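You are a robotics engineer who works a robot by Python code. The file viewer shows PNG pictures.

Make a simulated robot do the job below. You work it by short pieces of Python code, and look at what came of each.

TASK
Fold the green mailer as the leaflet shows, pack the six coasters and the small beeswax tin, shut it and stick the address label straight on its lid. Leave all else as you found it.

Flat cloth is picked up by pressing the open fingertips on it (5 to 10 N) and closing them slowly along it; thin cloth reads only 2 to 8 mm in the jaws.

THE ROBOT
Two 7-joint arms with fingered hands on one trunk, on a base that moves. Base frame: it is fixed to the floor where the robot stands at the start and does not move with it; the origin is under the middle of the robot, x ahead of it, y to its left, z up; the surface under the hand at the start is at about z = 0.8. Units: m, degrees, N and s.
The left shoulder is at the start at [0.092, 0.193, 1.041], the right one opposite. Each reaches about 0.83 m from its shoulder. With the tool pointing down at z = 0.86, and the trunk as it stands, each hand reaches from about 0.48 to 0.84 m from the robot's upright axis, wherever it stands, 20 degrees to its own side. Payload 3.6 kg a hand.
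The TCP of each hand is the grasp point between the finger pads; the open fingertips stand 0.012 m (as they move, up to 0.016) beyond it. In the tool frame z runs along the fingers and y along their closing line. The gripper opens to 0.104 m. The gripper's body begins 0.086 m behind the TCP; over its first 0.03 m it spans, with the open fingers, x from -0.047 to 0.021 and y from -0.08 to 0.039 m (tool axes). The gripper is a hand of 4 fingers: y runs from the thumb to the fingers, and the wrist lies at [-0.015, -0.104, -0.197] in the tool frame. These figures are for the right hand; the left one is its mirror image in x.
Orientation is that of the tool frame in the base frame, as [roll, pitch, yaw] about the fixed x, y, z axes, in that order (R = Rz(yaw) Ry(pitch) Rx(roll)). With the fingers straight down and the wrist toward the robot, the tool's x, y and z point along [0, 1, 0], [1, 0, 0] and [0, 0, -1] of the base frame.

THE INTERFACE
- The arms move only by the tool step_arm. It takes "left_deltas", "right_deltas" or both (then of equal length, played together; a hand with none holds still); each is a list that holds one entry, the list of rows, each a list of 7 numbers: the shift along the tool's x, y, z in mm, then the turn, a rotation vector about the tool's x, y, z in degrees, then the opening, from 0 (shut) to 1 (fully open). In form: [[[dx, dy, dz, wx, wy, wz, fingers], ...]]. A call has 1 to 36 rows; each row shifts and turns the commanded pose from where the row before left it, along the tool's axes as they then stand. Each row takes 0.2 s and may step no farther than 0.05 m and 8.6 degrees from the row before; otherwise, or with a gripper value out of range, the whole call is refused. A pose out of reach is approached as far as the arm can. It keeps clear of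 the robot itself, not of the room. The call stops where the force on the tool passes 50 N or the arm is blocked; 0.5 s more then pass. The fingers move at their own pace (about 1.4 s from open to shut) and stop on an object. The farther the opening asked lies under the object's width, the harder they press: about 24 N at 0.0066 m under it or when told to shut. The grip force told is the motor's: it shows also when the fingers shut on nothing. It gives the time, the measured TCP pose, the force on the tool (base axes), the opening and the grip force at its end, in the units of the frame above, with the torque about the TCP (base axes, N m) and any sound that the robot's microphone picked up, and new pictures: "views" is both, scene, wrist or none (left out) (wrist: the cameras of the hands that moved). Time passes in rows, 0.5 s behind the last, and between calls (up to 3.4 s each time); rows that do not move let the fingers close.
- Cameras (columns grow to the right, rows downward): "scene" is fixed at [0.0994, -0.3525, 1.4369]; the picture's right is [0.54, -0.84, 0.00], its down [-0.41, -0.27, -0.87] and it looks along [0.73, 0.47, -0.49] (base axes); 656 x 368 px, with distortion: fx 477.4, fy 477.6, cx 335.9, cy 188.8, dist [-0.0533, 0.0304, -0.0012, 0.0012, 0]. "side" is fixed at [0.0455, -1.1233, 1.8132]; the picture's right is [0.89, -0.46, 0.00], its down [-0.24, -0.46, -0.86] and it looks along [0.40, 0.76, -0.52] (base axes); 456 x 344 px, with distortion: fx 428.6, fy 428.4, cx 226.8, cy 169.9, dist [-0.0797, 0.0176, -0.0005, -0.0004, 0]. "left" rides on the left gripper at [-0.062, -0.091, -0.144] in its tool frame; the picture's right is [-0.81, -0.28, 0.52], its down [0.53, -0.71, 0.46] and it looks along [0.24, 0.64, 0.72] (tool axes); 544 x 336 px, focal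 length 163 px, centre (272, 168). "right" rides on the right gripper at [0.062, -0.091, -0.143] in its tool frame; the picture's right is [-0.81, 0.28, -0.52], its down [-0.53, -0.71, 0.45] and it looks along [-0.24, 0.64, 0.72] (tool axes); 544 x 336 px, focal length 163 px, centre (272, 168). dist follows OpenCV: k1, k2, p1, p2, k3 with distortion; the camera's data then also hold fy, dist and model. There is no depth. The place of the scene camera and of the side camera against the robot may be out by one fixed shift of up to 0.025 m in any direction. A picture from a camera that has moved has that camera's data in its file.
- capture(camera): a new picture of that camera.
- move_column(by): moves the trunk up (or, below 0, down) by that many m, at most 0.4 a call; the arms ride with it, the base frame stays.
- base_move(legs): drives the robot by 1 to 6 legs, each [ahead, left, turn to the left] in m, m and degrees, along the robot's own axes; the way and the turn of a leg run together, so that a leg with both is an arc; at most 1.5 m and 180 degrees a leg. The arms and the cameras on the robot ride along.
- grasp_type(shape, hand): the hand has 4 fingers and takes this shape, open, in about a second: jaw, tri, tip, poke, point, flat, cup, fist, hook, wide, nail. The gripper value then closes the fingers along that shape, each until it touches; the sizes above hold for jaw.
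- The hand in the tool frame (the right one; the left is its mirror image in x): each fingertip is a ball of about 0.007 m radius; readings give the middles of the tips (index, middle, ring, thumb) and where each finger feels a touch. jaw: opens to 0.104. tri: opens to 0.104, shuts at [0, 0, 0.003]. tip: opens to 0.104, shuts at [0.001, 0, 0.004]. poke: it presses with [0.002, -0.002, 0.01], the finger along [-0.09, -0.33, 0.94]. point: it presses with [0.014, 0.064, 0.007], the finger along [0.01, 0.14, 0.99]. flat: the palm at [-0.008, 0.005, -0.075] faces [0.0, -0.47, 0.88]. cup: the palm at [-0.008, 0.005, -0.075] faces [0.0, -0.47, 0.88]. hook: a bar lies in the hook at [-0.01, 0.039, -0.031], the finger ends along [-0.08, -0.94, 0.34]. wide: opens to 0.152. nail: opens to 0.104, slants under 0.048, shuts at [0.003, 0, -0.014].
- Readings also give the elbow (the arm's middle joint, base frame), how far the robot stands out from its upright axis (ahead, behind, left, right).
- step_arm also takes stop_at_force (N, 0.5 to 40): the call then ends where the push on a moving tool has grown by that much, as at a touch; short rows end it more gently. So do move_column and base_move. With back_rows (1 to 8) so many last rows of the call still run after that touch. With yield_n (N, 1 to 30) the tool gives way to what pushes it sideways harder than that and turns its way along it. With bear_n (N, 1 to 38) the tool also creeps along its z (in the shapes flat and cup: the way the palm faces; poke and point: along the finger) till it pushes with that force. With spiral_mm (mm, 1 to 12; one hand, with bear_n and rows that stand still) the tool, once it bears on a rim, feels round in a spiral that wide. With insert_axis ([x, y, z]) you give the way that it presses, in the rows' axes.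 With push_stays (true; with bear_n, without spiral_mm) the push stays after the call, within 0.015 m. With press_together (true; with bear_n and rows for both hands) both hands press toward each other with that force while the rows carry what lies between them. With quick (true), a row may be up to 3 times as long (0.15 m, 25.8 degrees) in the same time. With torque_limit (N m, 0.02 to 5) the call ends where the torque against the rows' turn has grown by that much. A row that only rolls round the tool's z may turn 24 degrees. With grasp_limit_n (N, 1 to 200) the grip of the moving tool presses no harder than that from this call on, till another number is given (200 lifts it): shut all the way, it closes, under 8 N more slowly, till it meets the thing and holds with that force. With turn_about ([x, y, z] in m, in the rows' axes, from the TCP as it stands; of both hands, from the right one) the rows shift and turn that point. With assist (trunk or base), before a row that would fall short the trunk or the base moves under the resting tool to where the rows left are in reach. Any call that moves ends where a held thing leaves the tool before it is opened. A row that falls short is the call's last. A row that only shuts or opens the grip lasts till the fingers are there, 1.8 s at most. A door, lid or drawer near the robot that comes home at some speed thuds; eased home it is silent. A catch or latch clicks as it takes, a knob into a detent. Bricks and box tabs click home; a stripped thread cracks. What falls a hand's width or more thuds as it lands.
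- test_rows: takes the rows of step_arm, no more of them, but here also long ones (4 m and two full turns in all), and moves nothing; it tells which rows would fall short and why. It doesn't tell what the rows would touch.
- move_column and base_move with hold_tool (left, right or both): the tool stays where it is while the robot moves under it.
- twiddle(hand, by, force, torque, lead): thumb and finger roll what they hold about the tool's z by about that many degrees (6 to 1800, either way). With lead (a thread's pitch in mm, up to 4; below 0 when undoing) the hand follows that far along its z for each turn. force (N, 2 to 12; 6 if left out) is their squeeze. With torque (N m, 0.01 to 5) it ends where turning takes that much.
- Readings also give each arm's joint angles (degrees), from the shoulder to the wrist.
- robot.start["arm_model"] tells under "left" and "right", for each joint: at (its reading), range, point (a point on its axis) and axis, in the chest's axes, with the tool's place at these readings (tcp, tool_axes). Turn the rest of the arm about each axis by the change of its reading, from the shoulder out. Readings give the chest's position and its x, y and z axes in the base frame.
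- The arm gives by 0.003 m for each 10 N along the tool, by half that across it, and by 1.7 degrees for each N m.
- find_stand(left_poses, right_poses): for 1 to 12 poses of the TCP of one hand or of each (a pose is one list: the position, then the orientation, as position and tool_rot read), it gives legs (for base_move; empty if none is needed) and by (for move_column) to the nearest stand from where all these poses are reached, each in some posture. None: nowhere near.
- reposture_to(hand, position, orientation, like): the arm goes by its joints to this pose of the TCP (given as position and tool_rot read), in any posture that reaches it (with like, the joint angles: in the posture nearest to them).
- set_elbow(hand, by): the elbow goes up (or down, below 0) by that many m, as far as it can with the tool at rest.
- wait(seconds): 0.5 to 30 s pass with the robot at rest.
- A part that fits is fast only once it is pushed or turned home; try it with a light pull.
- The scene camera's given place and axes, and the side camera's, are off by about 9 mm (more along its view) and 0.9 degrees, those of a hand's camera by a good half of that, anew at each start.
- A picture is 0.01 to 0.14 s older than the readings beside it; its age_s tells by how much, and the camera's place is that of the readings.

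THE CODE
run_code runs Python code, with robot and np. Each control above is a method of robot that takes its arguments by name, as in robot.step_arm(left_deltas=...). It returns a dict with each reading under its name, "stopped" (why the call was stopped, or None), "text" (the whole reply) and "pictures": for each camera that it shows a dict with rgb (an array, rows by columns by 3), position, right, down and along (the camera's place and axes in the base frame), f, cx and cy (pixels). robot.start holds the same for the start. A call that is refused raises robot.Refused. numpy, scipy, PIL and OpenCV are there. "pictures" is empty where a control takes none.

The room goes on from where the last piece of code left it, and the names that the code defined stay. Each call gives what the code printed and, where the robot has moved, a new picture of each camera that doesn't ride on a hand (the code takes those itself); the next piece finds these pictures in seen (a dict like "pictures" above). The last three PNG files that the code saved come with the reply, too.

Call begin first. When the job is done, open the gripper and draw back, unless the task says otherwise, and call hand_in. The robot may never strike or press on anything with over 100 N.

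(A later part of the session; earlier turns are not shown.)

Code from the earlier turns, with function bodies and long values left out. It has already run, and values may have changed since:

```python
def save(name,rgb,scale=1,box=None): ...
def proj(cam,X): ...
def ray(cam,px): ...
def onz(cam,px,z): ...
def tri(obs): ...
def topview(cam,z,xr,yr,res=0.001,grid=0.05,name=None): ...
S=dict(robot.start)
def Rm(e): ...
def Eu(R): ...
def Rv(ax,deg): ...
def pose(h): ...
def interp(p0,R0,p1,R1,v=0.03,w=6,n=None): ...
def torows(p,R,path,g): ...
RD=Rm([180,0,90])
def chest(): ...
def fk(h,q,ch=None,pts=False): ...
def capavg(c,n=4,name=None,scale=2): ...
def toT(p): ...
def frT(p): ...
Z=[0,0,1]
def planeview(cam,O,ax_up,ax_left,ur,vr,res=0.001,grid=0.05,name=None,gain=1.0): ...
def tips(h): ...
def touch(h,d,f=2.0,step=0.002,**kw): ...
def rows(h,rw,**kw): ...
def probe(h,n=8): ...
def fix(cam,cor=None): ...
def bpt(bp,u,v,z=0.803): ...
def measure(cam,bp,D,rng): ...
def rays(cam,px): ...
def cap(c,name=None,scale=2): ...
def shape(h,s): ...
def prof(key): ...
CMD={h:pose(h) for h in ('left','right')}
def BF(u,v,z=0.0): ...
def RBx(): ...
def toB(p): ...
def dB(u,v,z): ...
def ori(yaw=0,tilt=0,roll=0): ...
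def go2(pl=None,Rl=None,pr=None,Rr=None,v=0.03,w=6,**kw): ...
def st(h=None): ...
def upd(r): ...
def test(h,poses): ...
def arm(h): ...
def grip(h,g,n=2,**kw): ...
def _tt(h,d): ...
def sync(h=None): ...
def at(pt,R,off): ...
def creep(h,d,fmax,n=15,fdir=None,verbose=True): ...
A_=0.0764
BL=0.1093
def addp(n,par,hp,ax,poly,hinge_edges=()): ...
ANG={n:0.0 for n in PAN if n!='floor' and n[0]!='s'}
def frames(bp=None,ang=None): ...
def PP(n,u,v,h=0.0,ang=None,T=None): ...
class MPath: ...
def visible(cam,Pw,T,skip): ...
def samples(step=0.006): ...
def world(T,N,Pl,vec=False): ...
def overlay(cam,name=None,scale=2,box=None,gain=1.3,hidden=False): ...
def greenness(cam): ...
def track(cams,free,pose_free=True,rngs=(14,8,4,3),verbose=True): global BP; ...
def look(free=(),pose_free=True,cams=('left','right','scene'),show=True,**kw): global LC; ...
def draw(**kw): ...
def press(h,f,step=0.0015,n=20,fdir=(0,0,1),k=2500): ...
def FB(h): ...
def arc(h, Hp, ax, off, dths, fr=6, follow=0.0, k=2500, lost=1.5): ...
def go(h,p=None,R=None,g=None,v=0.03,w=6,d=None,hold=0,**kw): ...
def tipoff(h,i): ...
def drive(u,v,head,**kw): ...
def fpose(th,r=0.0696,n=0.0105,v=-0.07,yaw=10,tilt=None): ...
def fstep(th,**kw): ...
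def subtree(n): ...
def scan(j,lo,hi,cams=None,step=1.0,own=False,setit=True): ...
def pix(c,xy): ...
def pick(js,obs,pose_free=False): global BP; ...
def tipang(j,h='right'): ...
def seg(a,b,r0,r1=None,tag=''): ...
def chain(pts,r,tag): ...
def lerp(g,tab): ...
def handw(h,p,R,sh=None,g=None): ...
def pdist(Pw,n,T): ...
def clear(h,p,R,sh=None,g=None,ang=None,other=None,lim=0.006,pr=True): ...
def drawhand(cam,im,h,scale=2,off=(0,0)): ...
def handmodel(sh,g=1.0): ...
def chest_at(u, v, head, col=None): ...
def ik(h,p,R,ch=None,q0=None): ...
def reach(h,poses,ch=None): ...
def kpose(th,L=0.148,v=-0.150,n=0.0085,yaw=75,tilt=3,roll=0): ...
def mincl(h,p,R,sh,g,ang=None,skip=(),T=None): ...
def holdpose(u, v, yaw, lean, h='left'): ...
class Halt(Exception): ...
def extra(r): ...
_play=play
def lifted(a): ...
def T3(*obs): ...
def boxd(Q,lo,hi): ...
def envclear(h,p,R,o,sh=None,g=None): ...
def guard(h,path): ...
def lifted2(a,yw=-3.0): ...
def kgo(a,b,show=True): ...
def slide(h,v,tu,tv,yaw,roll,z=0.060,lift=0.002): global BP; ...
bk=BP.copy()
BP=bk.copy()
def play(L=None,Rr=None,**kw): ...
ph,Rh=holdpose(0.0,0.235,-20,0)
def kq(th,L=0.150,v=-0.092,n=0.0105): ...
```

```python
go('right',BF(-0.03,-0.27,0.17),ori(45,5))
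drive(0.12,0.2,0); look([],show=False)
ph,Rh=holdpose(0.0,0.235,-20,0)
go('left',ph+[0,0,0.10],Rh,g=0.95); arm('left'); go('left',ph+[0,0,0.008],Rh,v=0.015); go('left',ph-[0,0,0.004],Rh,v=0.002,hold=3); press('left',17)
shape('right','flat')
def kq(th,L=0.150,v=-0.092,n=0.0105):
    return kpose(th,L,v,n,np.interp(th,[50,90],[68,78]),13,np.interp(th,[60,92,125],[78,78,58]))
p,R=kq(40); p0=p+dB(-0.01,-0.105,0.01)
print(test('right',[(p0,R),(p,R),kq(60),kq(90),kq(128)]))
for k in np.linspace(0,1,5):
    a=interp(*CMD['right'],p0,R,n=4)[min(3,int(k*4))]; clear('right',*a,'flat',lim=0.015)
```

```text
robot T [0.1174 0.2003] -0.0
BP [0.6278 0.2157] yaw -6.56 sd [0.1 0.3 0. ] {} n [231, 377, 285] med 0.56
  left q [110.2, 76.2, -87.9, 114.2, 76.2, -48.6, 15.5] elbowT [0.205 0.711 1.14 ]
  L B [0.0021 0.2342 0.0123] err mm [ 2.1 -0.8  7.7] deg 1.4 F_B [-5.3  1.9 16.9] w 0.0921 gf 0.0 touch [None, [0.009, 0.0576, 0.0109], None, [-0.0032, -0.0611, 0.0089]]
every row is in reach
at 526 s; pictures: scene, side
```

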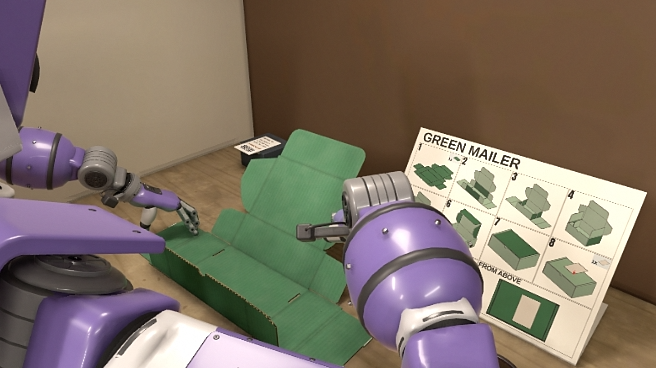

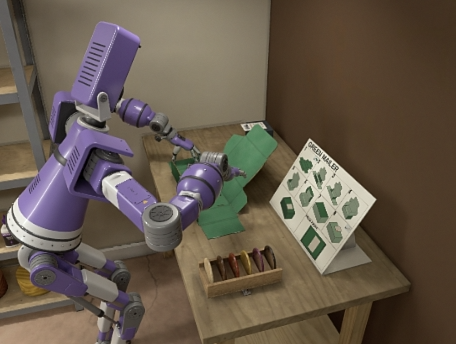

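```python
def kq(th,L=0.150,n=0.0105):
    return kpose(th,L,np.interp(th,[45,75],[-0.104,-0.09]),n,np.interp(th,[50,90],[70,80]),13,np.interp(th,[60,92,125],[78,78,58]))
kp=kq
p,R=kq(42); p0=p+dB(-0.01,-0.095,0.005)
go('right',p0,R,v=0.02); arm('right')
go('right',p,R,v=0.008,hold=2); st('right'); arm('right')
for a,b in ((42,60),(60,80),(80,95),(95,108)): kgo(a,b)
ANG['K']=104; ANG['lid']=5; look(['K','lid'])
```

```text
Traceback (most recent call last):
  File "code27", line 7, in go
    r=_go(h,p,R,g,v,w,None,hold,**kw)
  File "code17", line 31, in go
    return play(**{('L' if h=='left' else 'Rr'):pa},**kw)
  File "code68", line 4, in play
    if Rr is not None: guard('right',Rr)
                       ~~~~~^^^^^^^^^^^^
  File "code53", line 23, in guard
    if d<0.012 and n not in ALLOW: raise Halt('%s arm near %s: %.3f'%(h,n,d))
                                   ^^^^^^^^^^^^^^^^^^^^^^^^^^^^^^^^^^^^^^^^^^
Halt: right arm near rack: 0.011
at 526 s; pictures: none, as the robot has not moved
```

```python
p,R=kq(45); p0=p+dB(-0.01,-0.085,0.022)
for a in interp(p0,R,p,R,n=3): clear('right',*a,'flat',lim=0.005)
go('right',p0,R,v=0.02); arm('right')
go('right',p,R,v=0.008,hold=2); st('right'); arm('right')
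for a,b in ((45,60),(60,80),(80,95),(95,108)): kgo(a,b)
ANG['K']=104; ANG['lid']=5; look(['K','lid'])
```

```text
thumb/dr:-1 thumb_tip/dr:1
    thumb/dr:-8 thumb_tip/dr:-7
  right q [87.6, 39.0, -53.3, 39.4, 134.0, -91.5, -14.5] elbowT [ 0.479 -0.114  1.034]
  R B [ 0.1096 -0.158   0.0964] err mm [ 5.  -2.6  1.5] deg 1.7 F_B [ 2.5 -7.7  2.8] w 0.0 gf 0.1 touch [[0.0142, 0.1044, -0.0272], None, None, [0.0527, 0.0596, -0.0435]]
  right q [86.8, 32.8, -56.3, 43.0, 134.4, -80.1, -12.3] elbowT [ 0.486 -0.083  1.018]
60 Fn 0.51 [ 0.4 -0.6 -0.4] [None, None, None, [0.0466, 0.0592, -0.0401]] L [-2.4  3.  16.4]
80 Fn 1.67 [ 1.6 -0.9 -0.5] [[0.013, 0.0916, -0.0207], None, None, None] L [-2.3  2.9 16.6]
95 Fn 0.98 [ 1.   0.  -0.3] [[0.0136, 0.0935, -0.0203], None, None, None] L [-2.4  2.7 16.6]
108 Fn 0.95 [ 1. -0. -0.] [[0.0118, 0.0925, -0.0194], None, [-0.033, 0.0951, -0.0188], None] L [-2.1  2.7 16.6]
BP [0.634  0.2187] yaw -5.06 sd [0.2 0.4 0.1] {'K': '107.5~0.2', 'lid': '4.5~0.4'} n [118, 216, 292] med 0.43
at 546 s; pictures: scene, side, l.png, r.png, s.png
```

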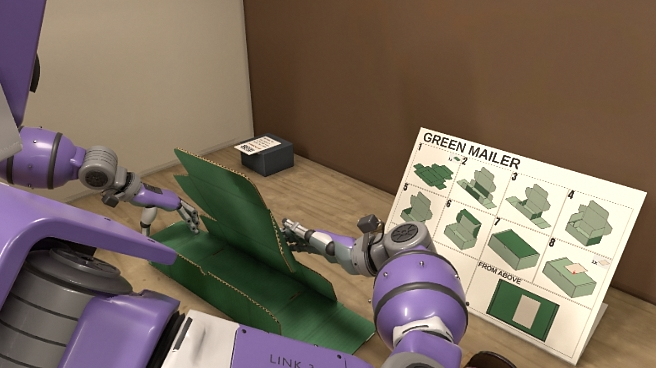

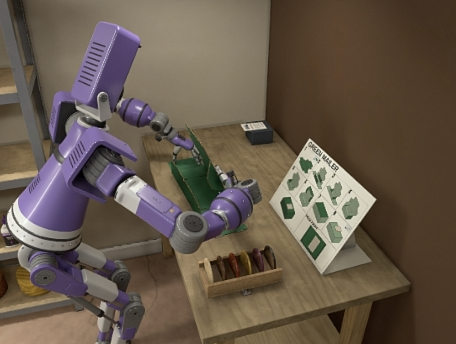

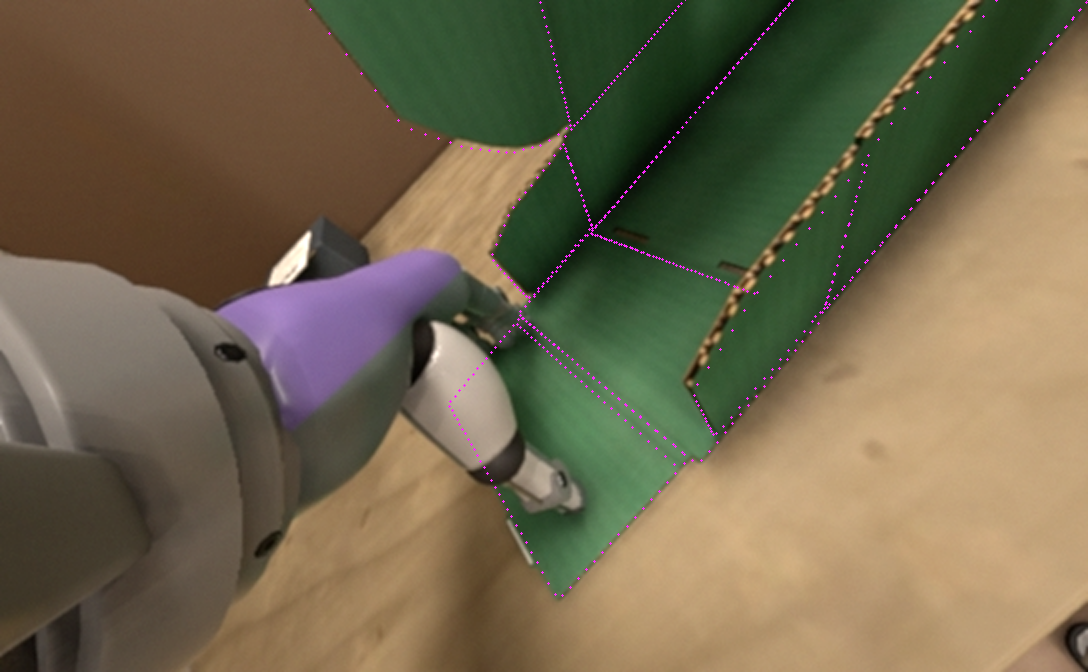

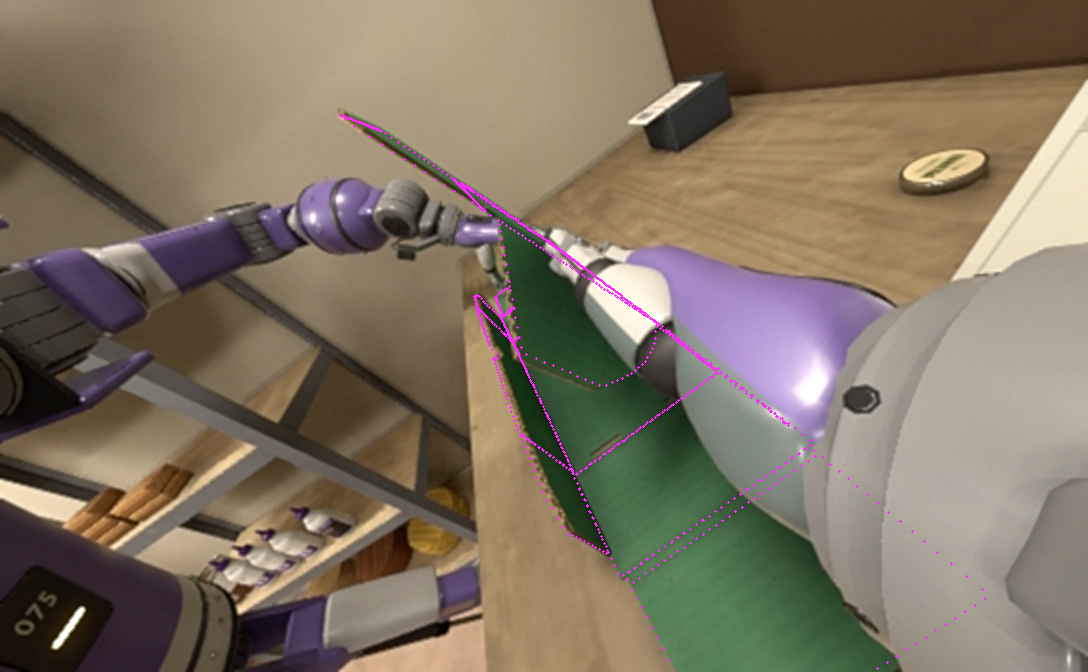

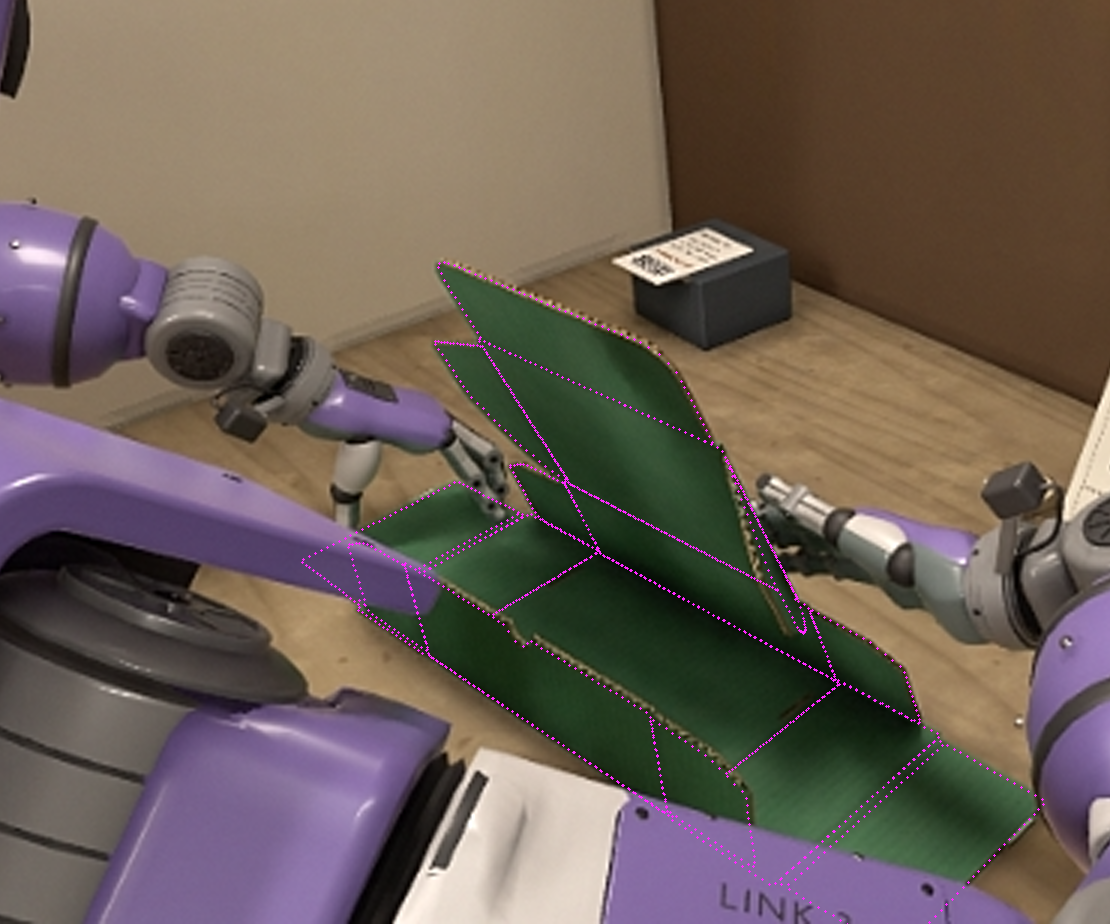

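```python
ANG['dr']=43
kgo(108,122); ANG['K']=121; look(['K','lid'],show=False)
kgo(122,100); kgo(100,78)
ANG['K']=86; ANG['lid']=1; look(['K','lid','dr','F'])
```

```text
122 Fn 1.07 [ 1.  -0.   0.5] [None, None, [-0.0336, 0.0949, -0.0199], None] L [-1.2  2.1 16.2]
BP [0.6326 0.218 ] yaw -5.06 sd [0.2 0.2 0. ] {'K': '119.1~0.3', 'lid': '4.6~0.4'} n [123, 151, 262] med 0.62
100 Fn 0.37 [0.3 0.  0.3] None L [-2.5  2.1 16.4]
78 Fn -0.01 [ 0.1 -0.3  0.3] None L [-1.6  1.8 16.2]
BP [0.6335 0.2174] yaw -5.22 sd [0.2 0.3 0.1] {'K': '92.7~0.3', 'lid': '-1.2~0.4', 'dr': '39.8~0.5', 'F': '89.5~0.4'} n [120, 188, 239] med 0.38
at 559 s; pictures: scene, side, l.png, r.png, s.png
```

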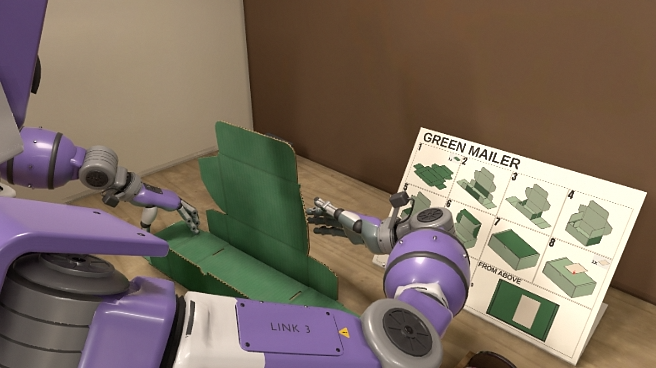

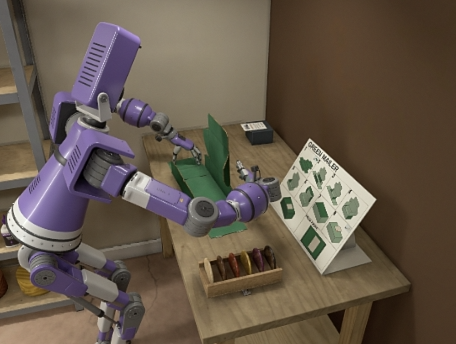

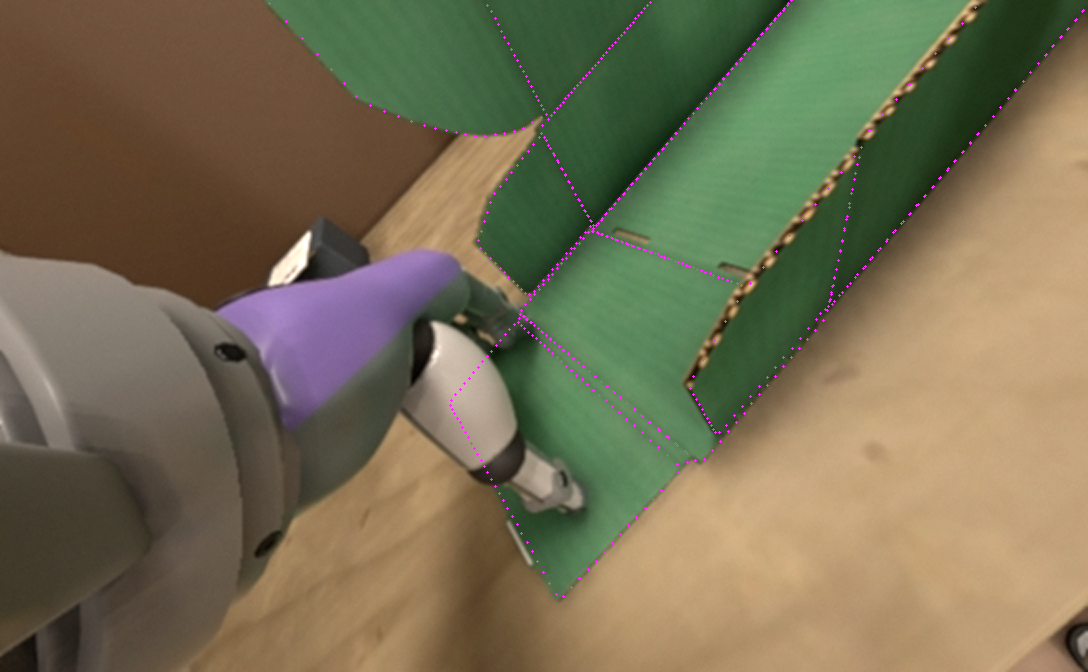

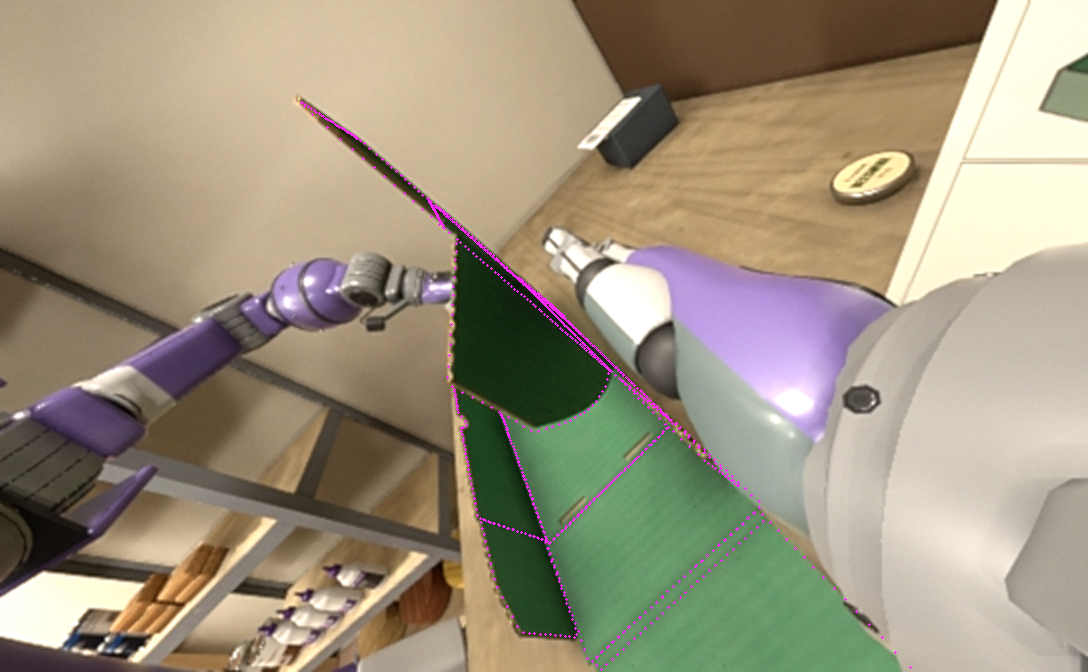

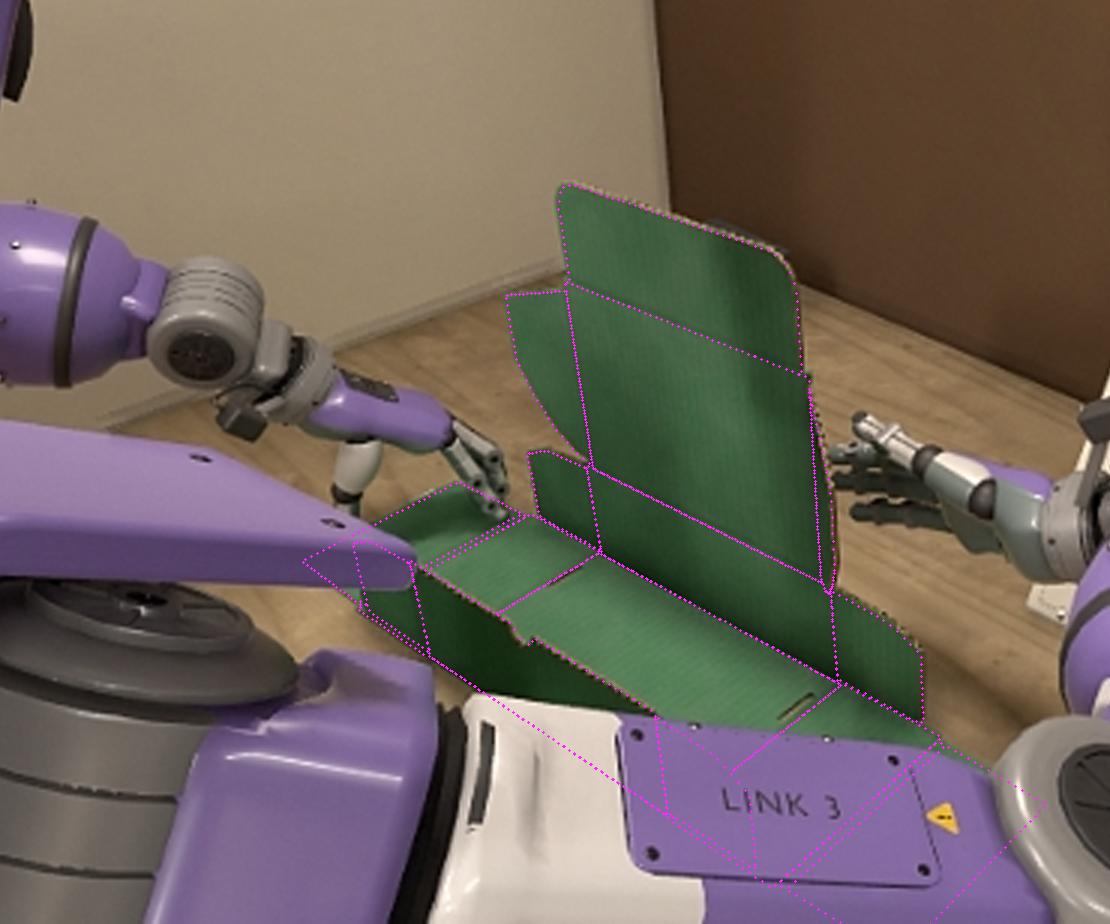

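```python
p,R=kq(78); go('right',p+dB(0,-0.11,0.02),R,v=0.015)
go('right',BF(0.03,-0.27,0.26),ori(45,0),v=0.02)
shape('right','jaw'); grip('right',0.3,3); print(S['right_fingertips'])
def twist(h,psi,slack=0.0,L=0.176,dm=0.037,dz=0.0,K=None):
    # thumb in front of the lid flap near its tip, index behind it near the crease
    s=-1 if h=='right' else 1; n='dr' if h=='right' else 'dl'
    an=dict(ANG); an[n]=psi
    if K is not None: an['K']=K
    T=frames(None,an); Rf=T[n][0]; up=Rf@[1,0,0]; out=Rf@[0,s,0]; back=-(Rf@[0,0,1])
    tp=np.array(S[h+'_fingertips']); vec=tp[0]-tp[3]; mid=(tp[0]+tp[3])/2; Ld=np.hypot(vec[0],vec[1])
    dn=0.0172+slack; e=(back*dn-out*np.sqrt(Ld**2-dn**2))/Ld
    zt=-up; a=np.arctan2(vec[0],vec[1]); y=Rv(zt,np.degrees(a))@e; R=np.stack([np.cross(y,zt),y,zt],1)
    assert np.linalg.norm(R@np.array([vec[0],vec[1],0])/Ld-e)<1e-6
    return at(PP(n,A_+L+dz,s*(BL+dm),T=T),R,mid),R
for psi,sl,dz in ((40,0.016,0.06),(40,0.016,0.03),(40,0.016,0),(40,0,0),(10,0,0),(-30,0,0),(-3,0.016,0),(-3,0.016,0.06)):
    p,R=twist('right',psi,sl,dz=dz); print(psi,sl,dz,'yaw %.0f'%(Eu(RBx().T@R)[2]-90),toB(p)); clear('right',p,R,'jaw',0.3,ang={'dr':psi}); reach('right',[(p,R)])
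```

```text
[[0.0061, 0.0245, 0.0031], [-0.0112, 0.0232, 0.0042], [-0.0263, 0.0232, -0.0001], [-0.0002, -0.0244, 0.0021]]
40 0.016 0.06 yaw 0 [ 0.0446 -0.1406  0.2393]
    
    r [119.  41. -74. 119.  59. -97.  77.] err 0.0 elbT [ 0.5  -0.12  1.16] wrT [0.53 0.16 1.23]
40 0.016 0.03 yaw 0 [ 0.0454 -0.1406  0.2093]
    thumb/dr:6 index/dr:6
    r [116.  42. -76. 121.  55. -95.  78.] err 0.0 elbT [ 0.5  -0.12  1.15] wrT [0.54 0.16 1.2 ]
40 0.016 0 yaw 0 [ 0.0462 -0.1406  0.1794]
    thumb/dr:5 index/dr:6
    r [113.  42. -79. 121.  51. -93.  79.] err 0.0 elbT [ 0.5  -0.12  1.13] wrT [0.54 0.16 1.17]
40 0 0 yaw 22 [ 0.0473 -0.1404  0.1794]
    thumb/dr:-2 index/dr:-2 index_tip/dr:-1 thumb_tip/dr:-1 index/lid:5
    r [113.  49. -78. 120.  58. -76.  56.] err 0.0 elbT [ 0.48 -0.15  1.13] wrT [0.55 0.13 1.17]
10 0 0 yaw 52 [ 0.0659 -0.1476  0.1799]
    thumb/dr:-2 index/dr:-2 index_tip/dr:-1 thumb_tip/dr:-1 index/lid:5
    r [113.  51. -78. 108.  81. -61.  10.] err 0.0 elbT [ 0.47 -0.16  1.14] wrT [0.61 0.09 1.18]
-30 0 0 yaw -268 [ 0.0914 -0.1413  0.1805]
    thumb/dr:-2 index/dr:-2 index_tip/dr:-1 thumb_tip/dr:-1 index/tuck:3 index/lid:4 palm/tuck:4
    r [113.  40. -74.  80. 109. -74. -49.] err 0.0 elbT [ 0.5  -0.11  1.13] wrT [0.71 0.09 1.18]
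-3 0.016 0 yaw 43 [ 0.0739 -0.1484  0.1801]
    thumb/dr:5 index/dr:6
    r [113.  51. -78. 109.  74. -63.  22.] err 0.0 elbT [ 0.48 -0.16  1.14] wrT [0.61 0.09 1.18]
-3 0.016 0.06 yaw 43 [ 0.0723 -0.1484  0.2401]
    
    r [119.  49. -74. 108.  80. -70.  21.] err 0.0 elbT [ 0.48 -0.15  1.16] wrT [0.61 0.09 1.24]
at 570 s; pictures: scene, side
```

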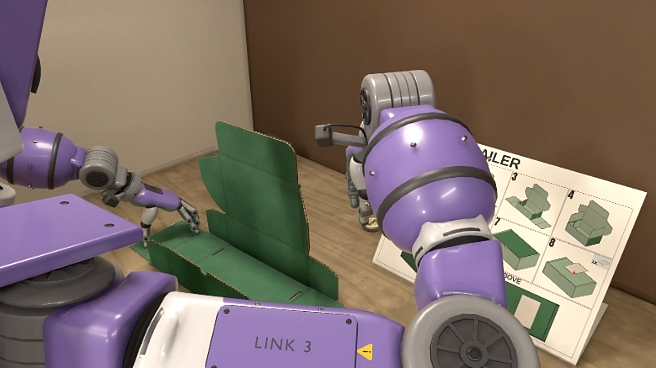

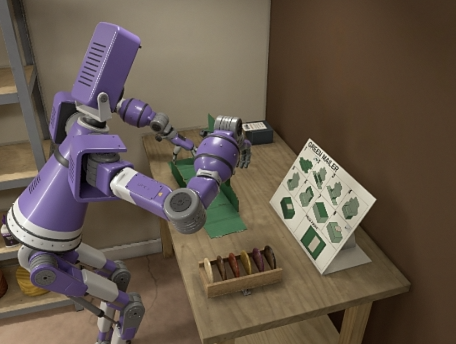

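```python
look(['K','lid','dr'],show=False); ps=ANG['dr']
go('right',*twist('right',ps,0.016,dz=0.065),v=0.015)
go('right',*twist('right',ps,0.016),v=0.008,hold=2); st('right')
play(Rr=[twist('right',ps,s) for s in (0.012,0.008,0.004,0.0)]+[twist('right',ps)]*2); st('right')
for a,b in ((ps,15),(15,-10),(-10,-32)):
    play(Rr=[twist('right',x) for x in np.linspace(a,b,9)[1:]]+[twist('right',b)]*3); st('right')
ANG['dr']=-25; look(['K','lid','dr'])
```

```text
BP [0.6343 0.2181] yaw -5.22 sd [0.1 0.2 0. ] {'K': '91.1~0.3', 'lid': '1.1~0.4', 'dr': '40.5~0.5'} n [123, 480, 260] med 0.32
  R B [ 0.0464 -0.1397  0.1788] err mm [-0.5  0.7 -0.3] deg 0.3 F_B [ 0.1 -0.1  0. ] w 0.0321 gf 0.0 touch None
  R B [ 0.0496 -0.1391  0.1796] err mm [1.5 1.1 0.5] deg 0.2 F_B [ 0.3 -0.   0.2] w 0.0326 gf 0.1 touch [[0.0106, 0.0202, 0.0036], None, None, None]
  R B [ 0.0639 -0.1465  0.1809] err mm [0.3 0.6 1.2] deg 0.2 F_B [-0.   0.6 -0.5] w 0.0311 gf 0.1 touch [[0.0112, 0.0197, 0.0032], None, None, [-0.0056, -0.0212, 0.0027]]
  R B [ 0.0814 -0.1465  0.1799] err mm [ 1.1  0.2 -0.5] deg 0.2 F_B [-0.   0.3  0. ] w 0.0335 gf 6.8 touch [[0.0115, 0.0206, 0.0034], None, None, [-0.0063, -0.021, 0.0023]]
  R B [ 0.0937 -0.138   0.1832] err mm [-0.1  0.8  1.5] deg 0.2 F_B [-0.2 -1.1  0.4] w 0.0307 gf 1.3 touch [[0.0167, 0.0351, -0.055], None, None, [-0.0038, -0.0188, 0.0028]]
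BP [0.6341 0.2179] yaw -5.22 sd [0.1 0.2 0. ] {'K': '91.1~0.3', 'lid': '1.0~0.4', 'dr': '-35.7~1.0'} n [122, 286, 185] med 0.34
at 589 s; pictures: scene, side, l.png, r.png, s.png
```

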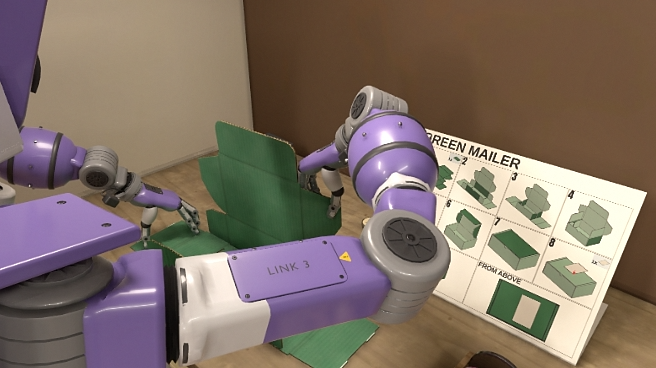

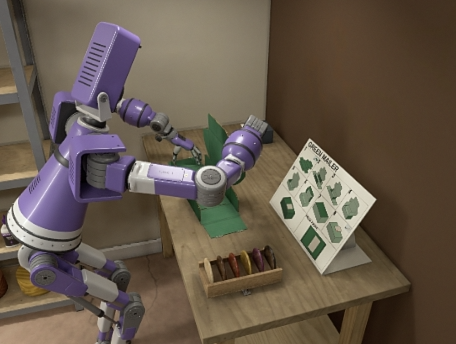

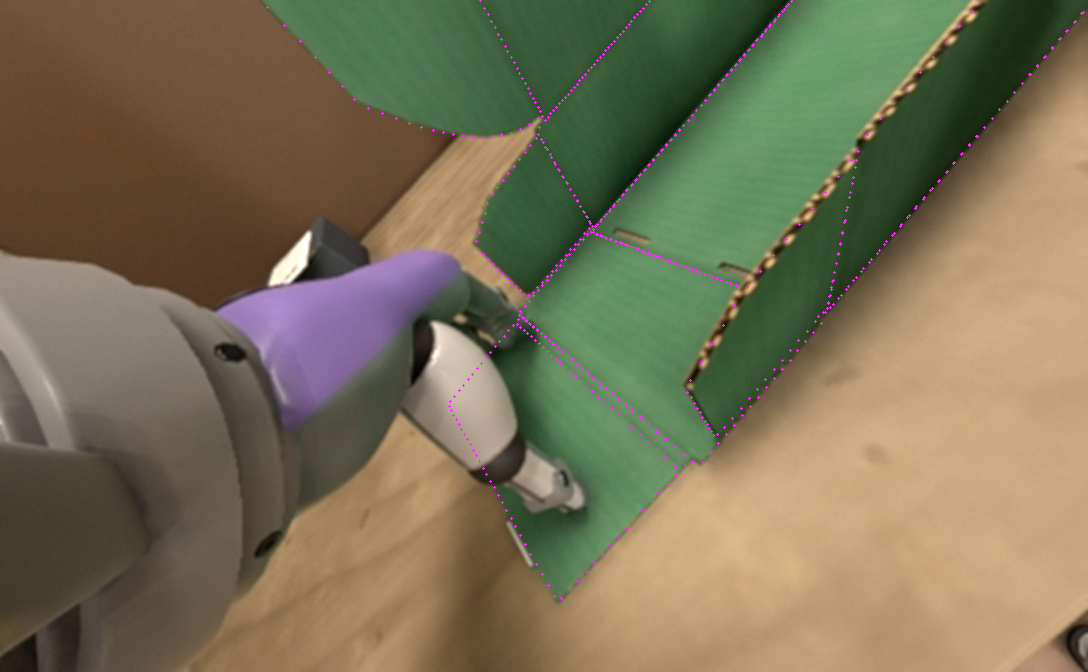

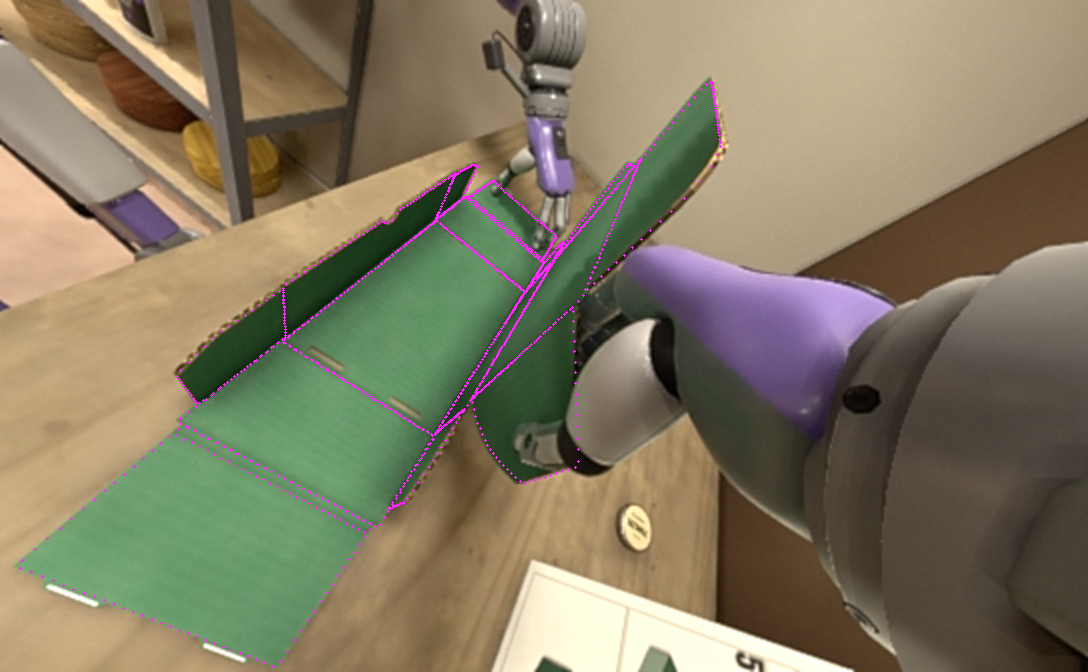

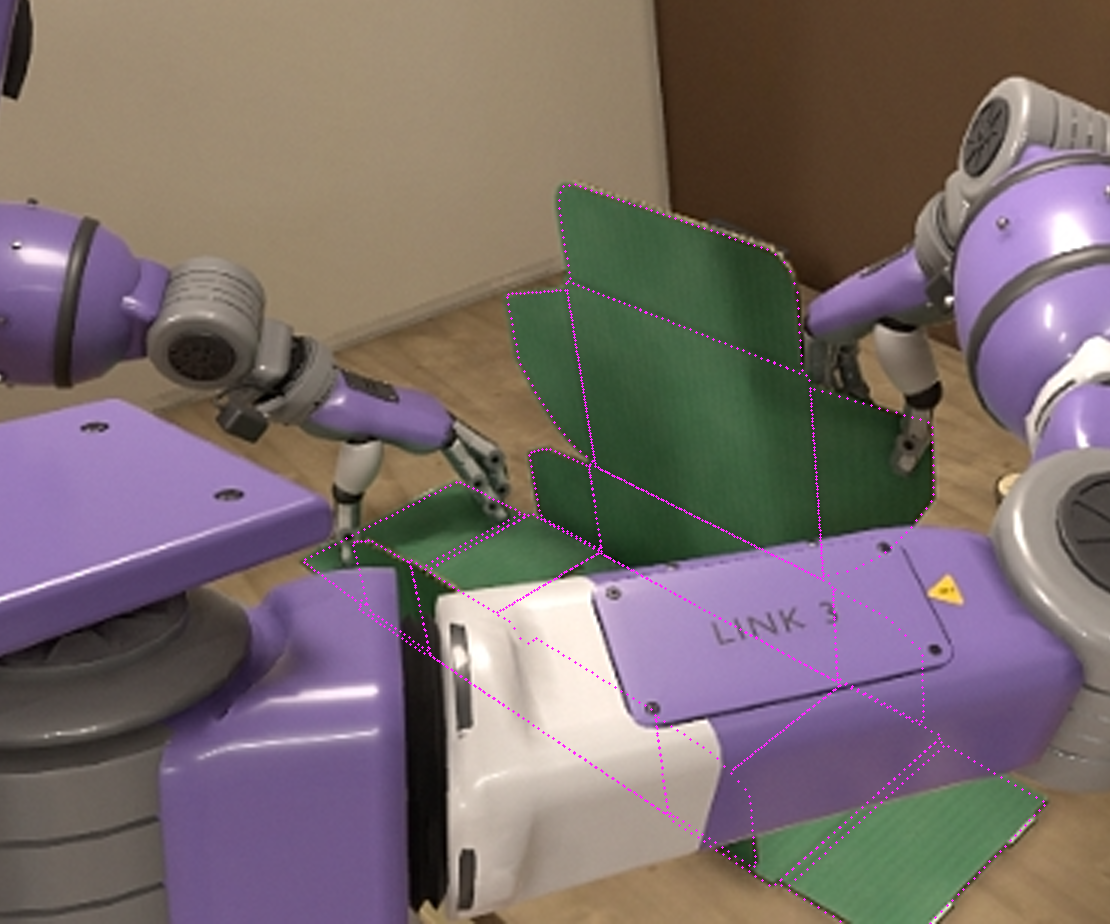

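```python
play(Rr=[twist('right',x) for x in np.linspace(-32,-8,8)[1:]]+[twist('right',-8,s) for s in (0.004,0.008,0.012,0.016,0.016,0.016)]); st('right')
ANG['dr']=-6; look(['K','lid','dr'])
```

```text
STOPPED: stopped in row 10 (right hand): the held thing left the tool; the commanded pose is now the measured one
  R B [ 0.0797 -0.1473  0.1821] err mm [-0.1  0.3 -0.5] deg 0.3 F_B [-0.2 -0.3  0.3] w 0.0314 gf 0.1 touch None
BP [0.6331 0.2181] yaw -5.16 sd [0.1 0.3 0. ] {'K': '90.2~0.3', 'lid': '1.6~0.4', 'dr': '-10.8~0.9'} n [121, 216, 174] med 0.36
at 594 s; pictures: scene, side, l.png, r.png, s.png
```

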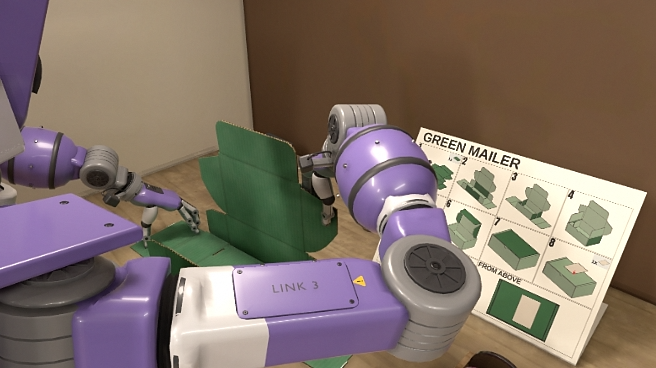

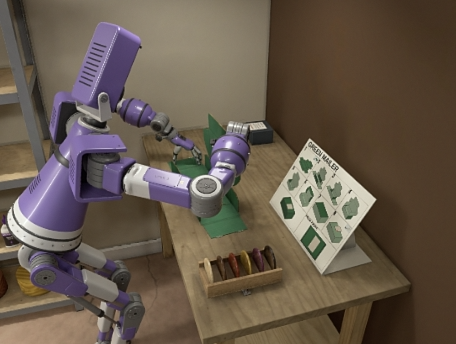

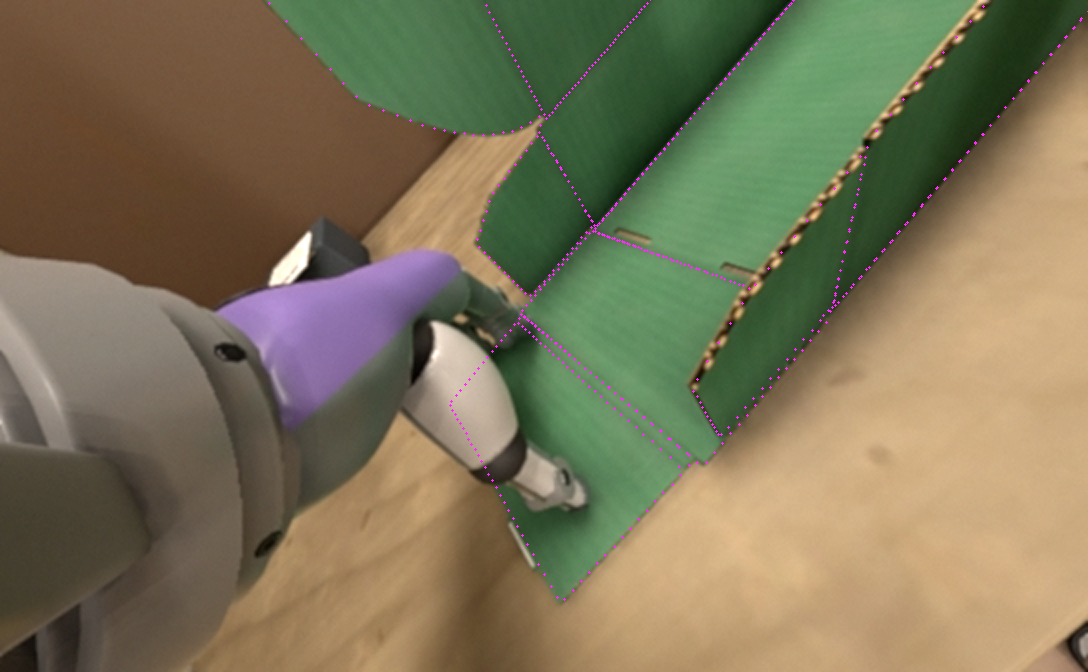

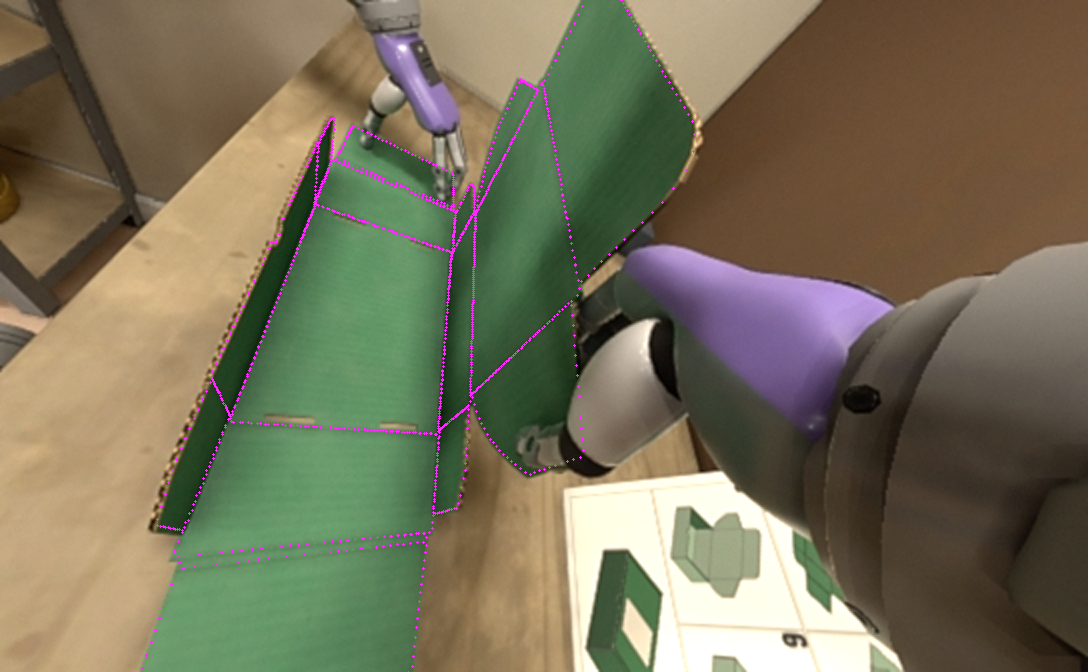

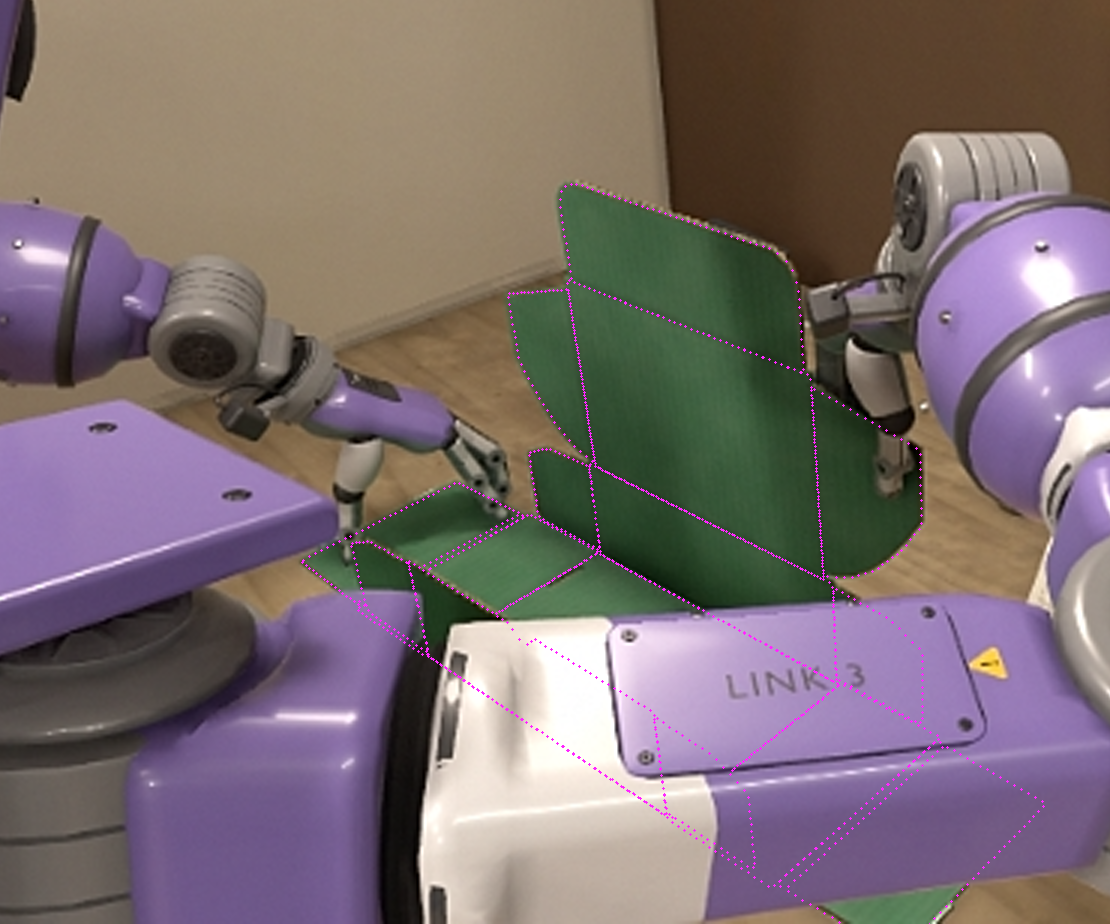

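```python
go('right',*twist('right',-10,0.016),v=0.005,w=3)
go('right',*twist('right',-10,0.016,dz=0.06),v=0.01)
def bk(th,dz=0):
    R=ori(8,0); t=np.radians(th); L=0.183
    return at(BF(A_+L*np.cos(t)-0.0085*np.sin(t)+0.004,-0.138,0.0015+L*np.sin(t)+0.0085*np.cos(t)+dz),R,[0,-0.059,0.002]),R
for th in (96,90,75,60): clear('right',*bk(th),'jaw',1.0,ang={'K':min(th,91)})
reach('right',[bk(96),bk(58)])
go('right',*bk(96,0.06),g=1.0,v=0.015); go('right',*bk(96),v=0.01,hold=1)
for a,b in ((96,80),(80,68),(68,60)):
    play(Rr=[bk(x) for x in np.linspace(a,b,8)[1:]]+[bk(b)]*3); st('right')
ANG['K']=63; ANG['lid']=-2; ANG['dr']=-15; look(['K','lid','dr'],show=False)
play(Rr=[bk(x) for x in np.linspace(60,96,14)[1:]]+[bk(96)]*3)
ANG['K']=88; ANG['lid']=0; ANG['dr']=-10; look(['K','lid','dr'])
```

```text
thumb/dr:0 thenar/dr:5
    thumb/dr:-8 thumb_tip/dr:-2
    thumb/dr:-5 thumb_tip/dr:-1
    thumb/dr:-3 thumb_tip/dr:-1
    r [114.  38. -79. 105.  56. -82.  63.] err 0.0 elbT [ 0.51 -0.1   1.14] wrT [0.61 0.17 1.18]
    r [115.  26. -81.  69.  59. -68.  44.] err 0.0 elbT [ 0.53 -0.04  1.14] wrT [0.73 0.18 1.16]
  R B [ 0.1619 -0.1288  0.1867] err mm [-0.4  1.   1.5] deg 0.2 F_B [-0.1  0.4 -0.3] w 0.1032 gf 0.0 touch None
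  R B [ 0.1978 -0.1316  0.1767] err mm [-1.7 -1.8  0.3] deg 0.2 F_B [-0.2 -0.3  0.2] w 0.1032 gf 0.0 touch None
  R B [ 0.2217 -0.13    0.168 ] err mm [-1.2 -0.2  1.8] deg 0.2 F_B [ 0.  -0.3  0.2] w 0.0968 gf 0.0 touch None
BP [0.6354 0.2177] yaw -4.57 sd [0.2 0.3 0.1] {'K': '62.9~0.3', 'lid': '-1.4~0.6', 'dr': '-10.6~0.5'} n [127, 39, 172] med 0.34
BP [0.6355 0.2177] yaw -4.53 sd [0.2 0.3 0.1] {'K': '72.8~0.4', 'lid': '25.8~0.6', 'dr': '-3.7~2.6'} n [118, 53, 118] med 0.44
at 618 s; pictures: scene, side, l.png, r.png, s.png
```

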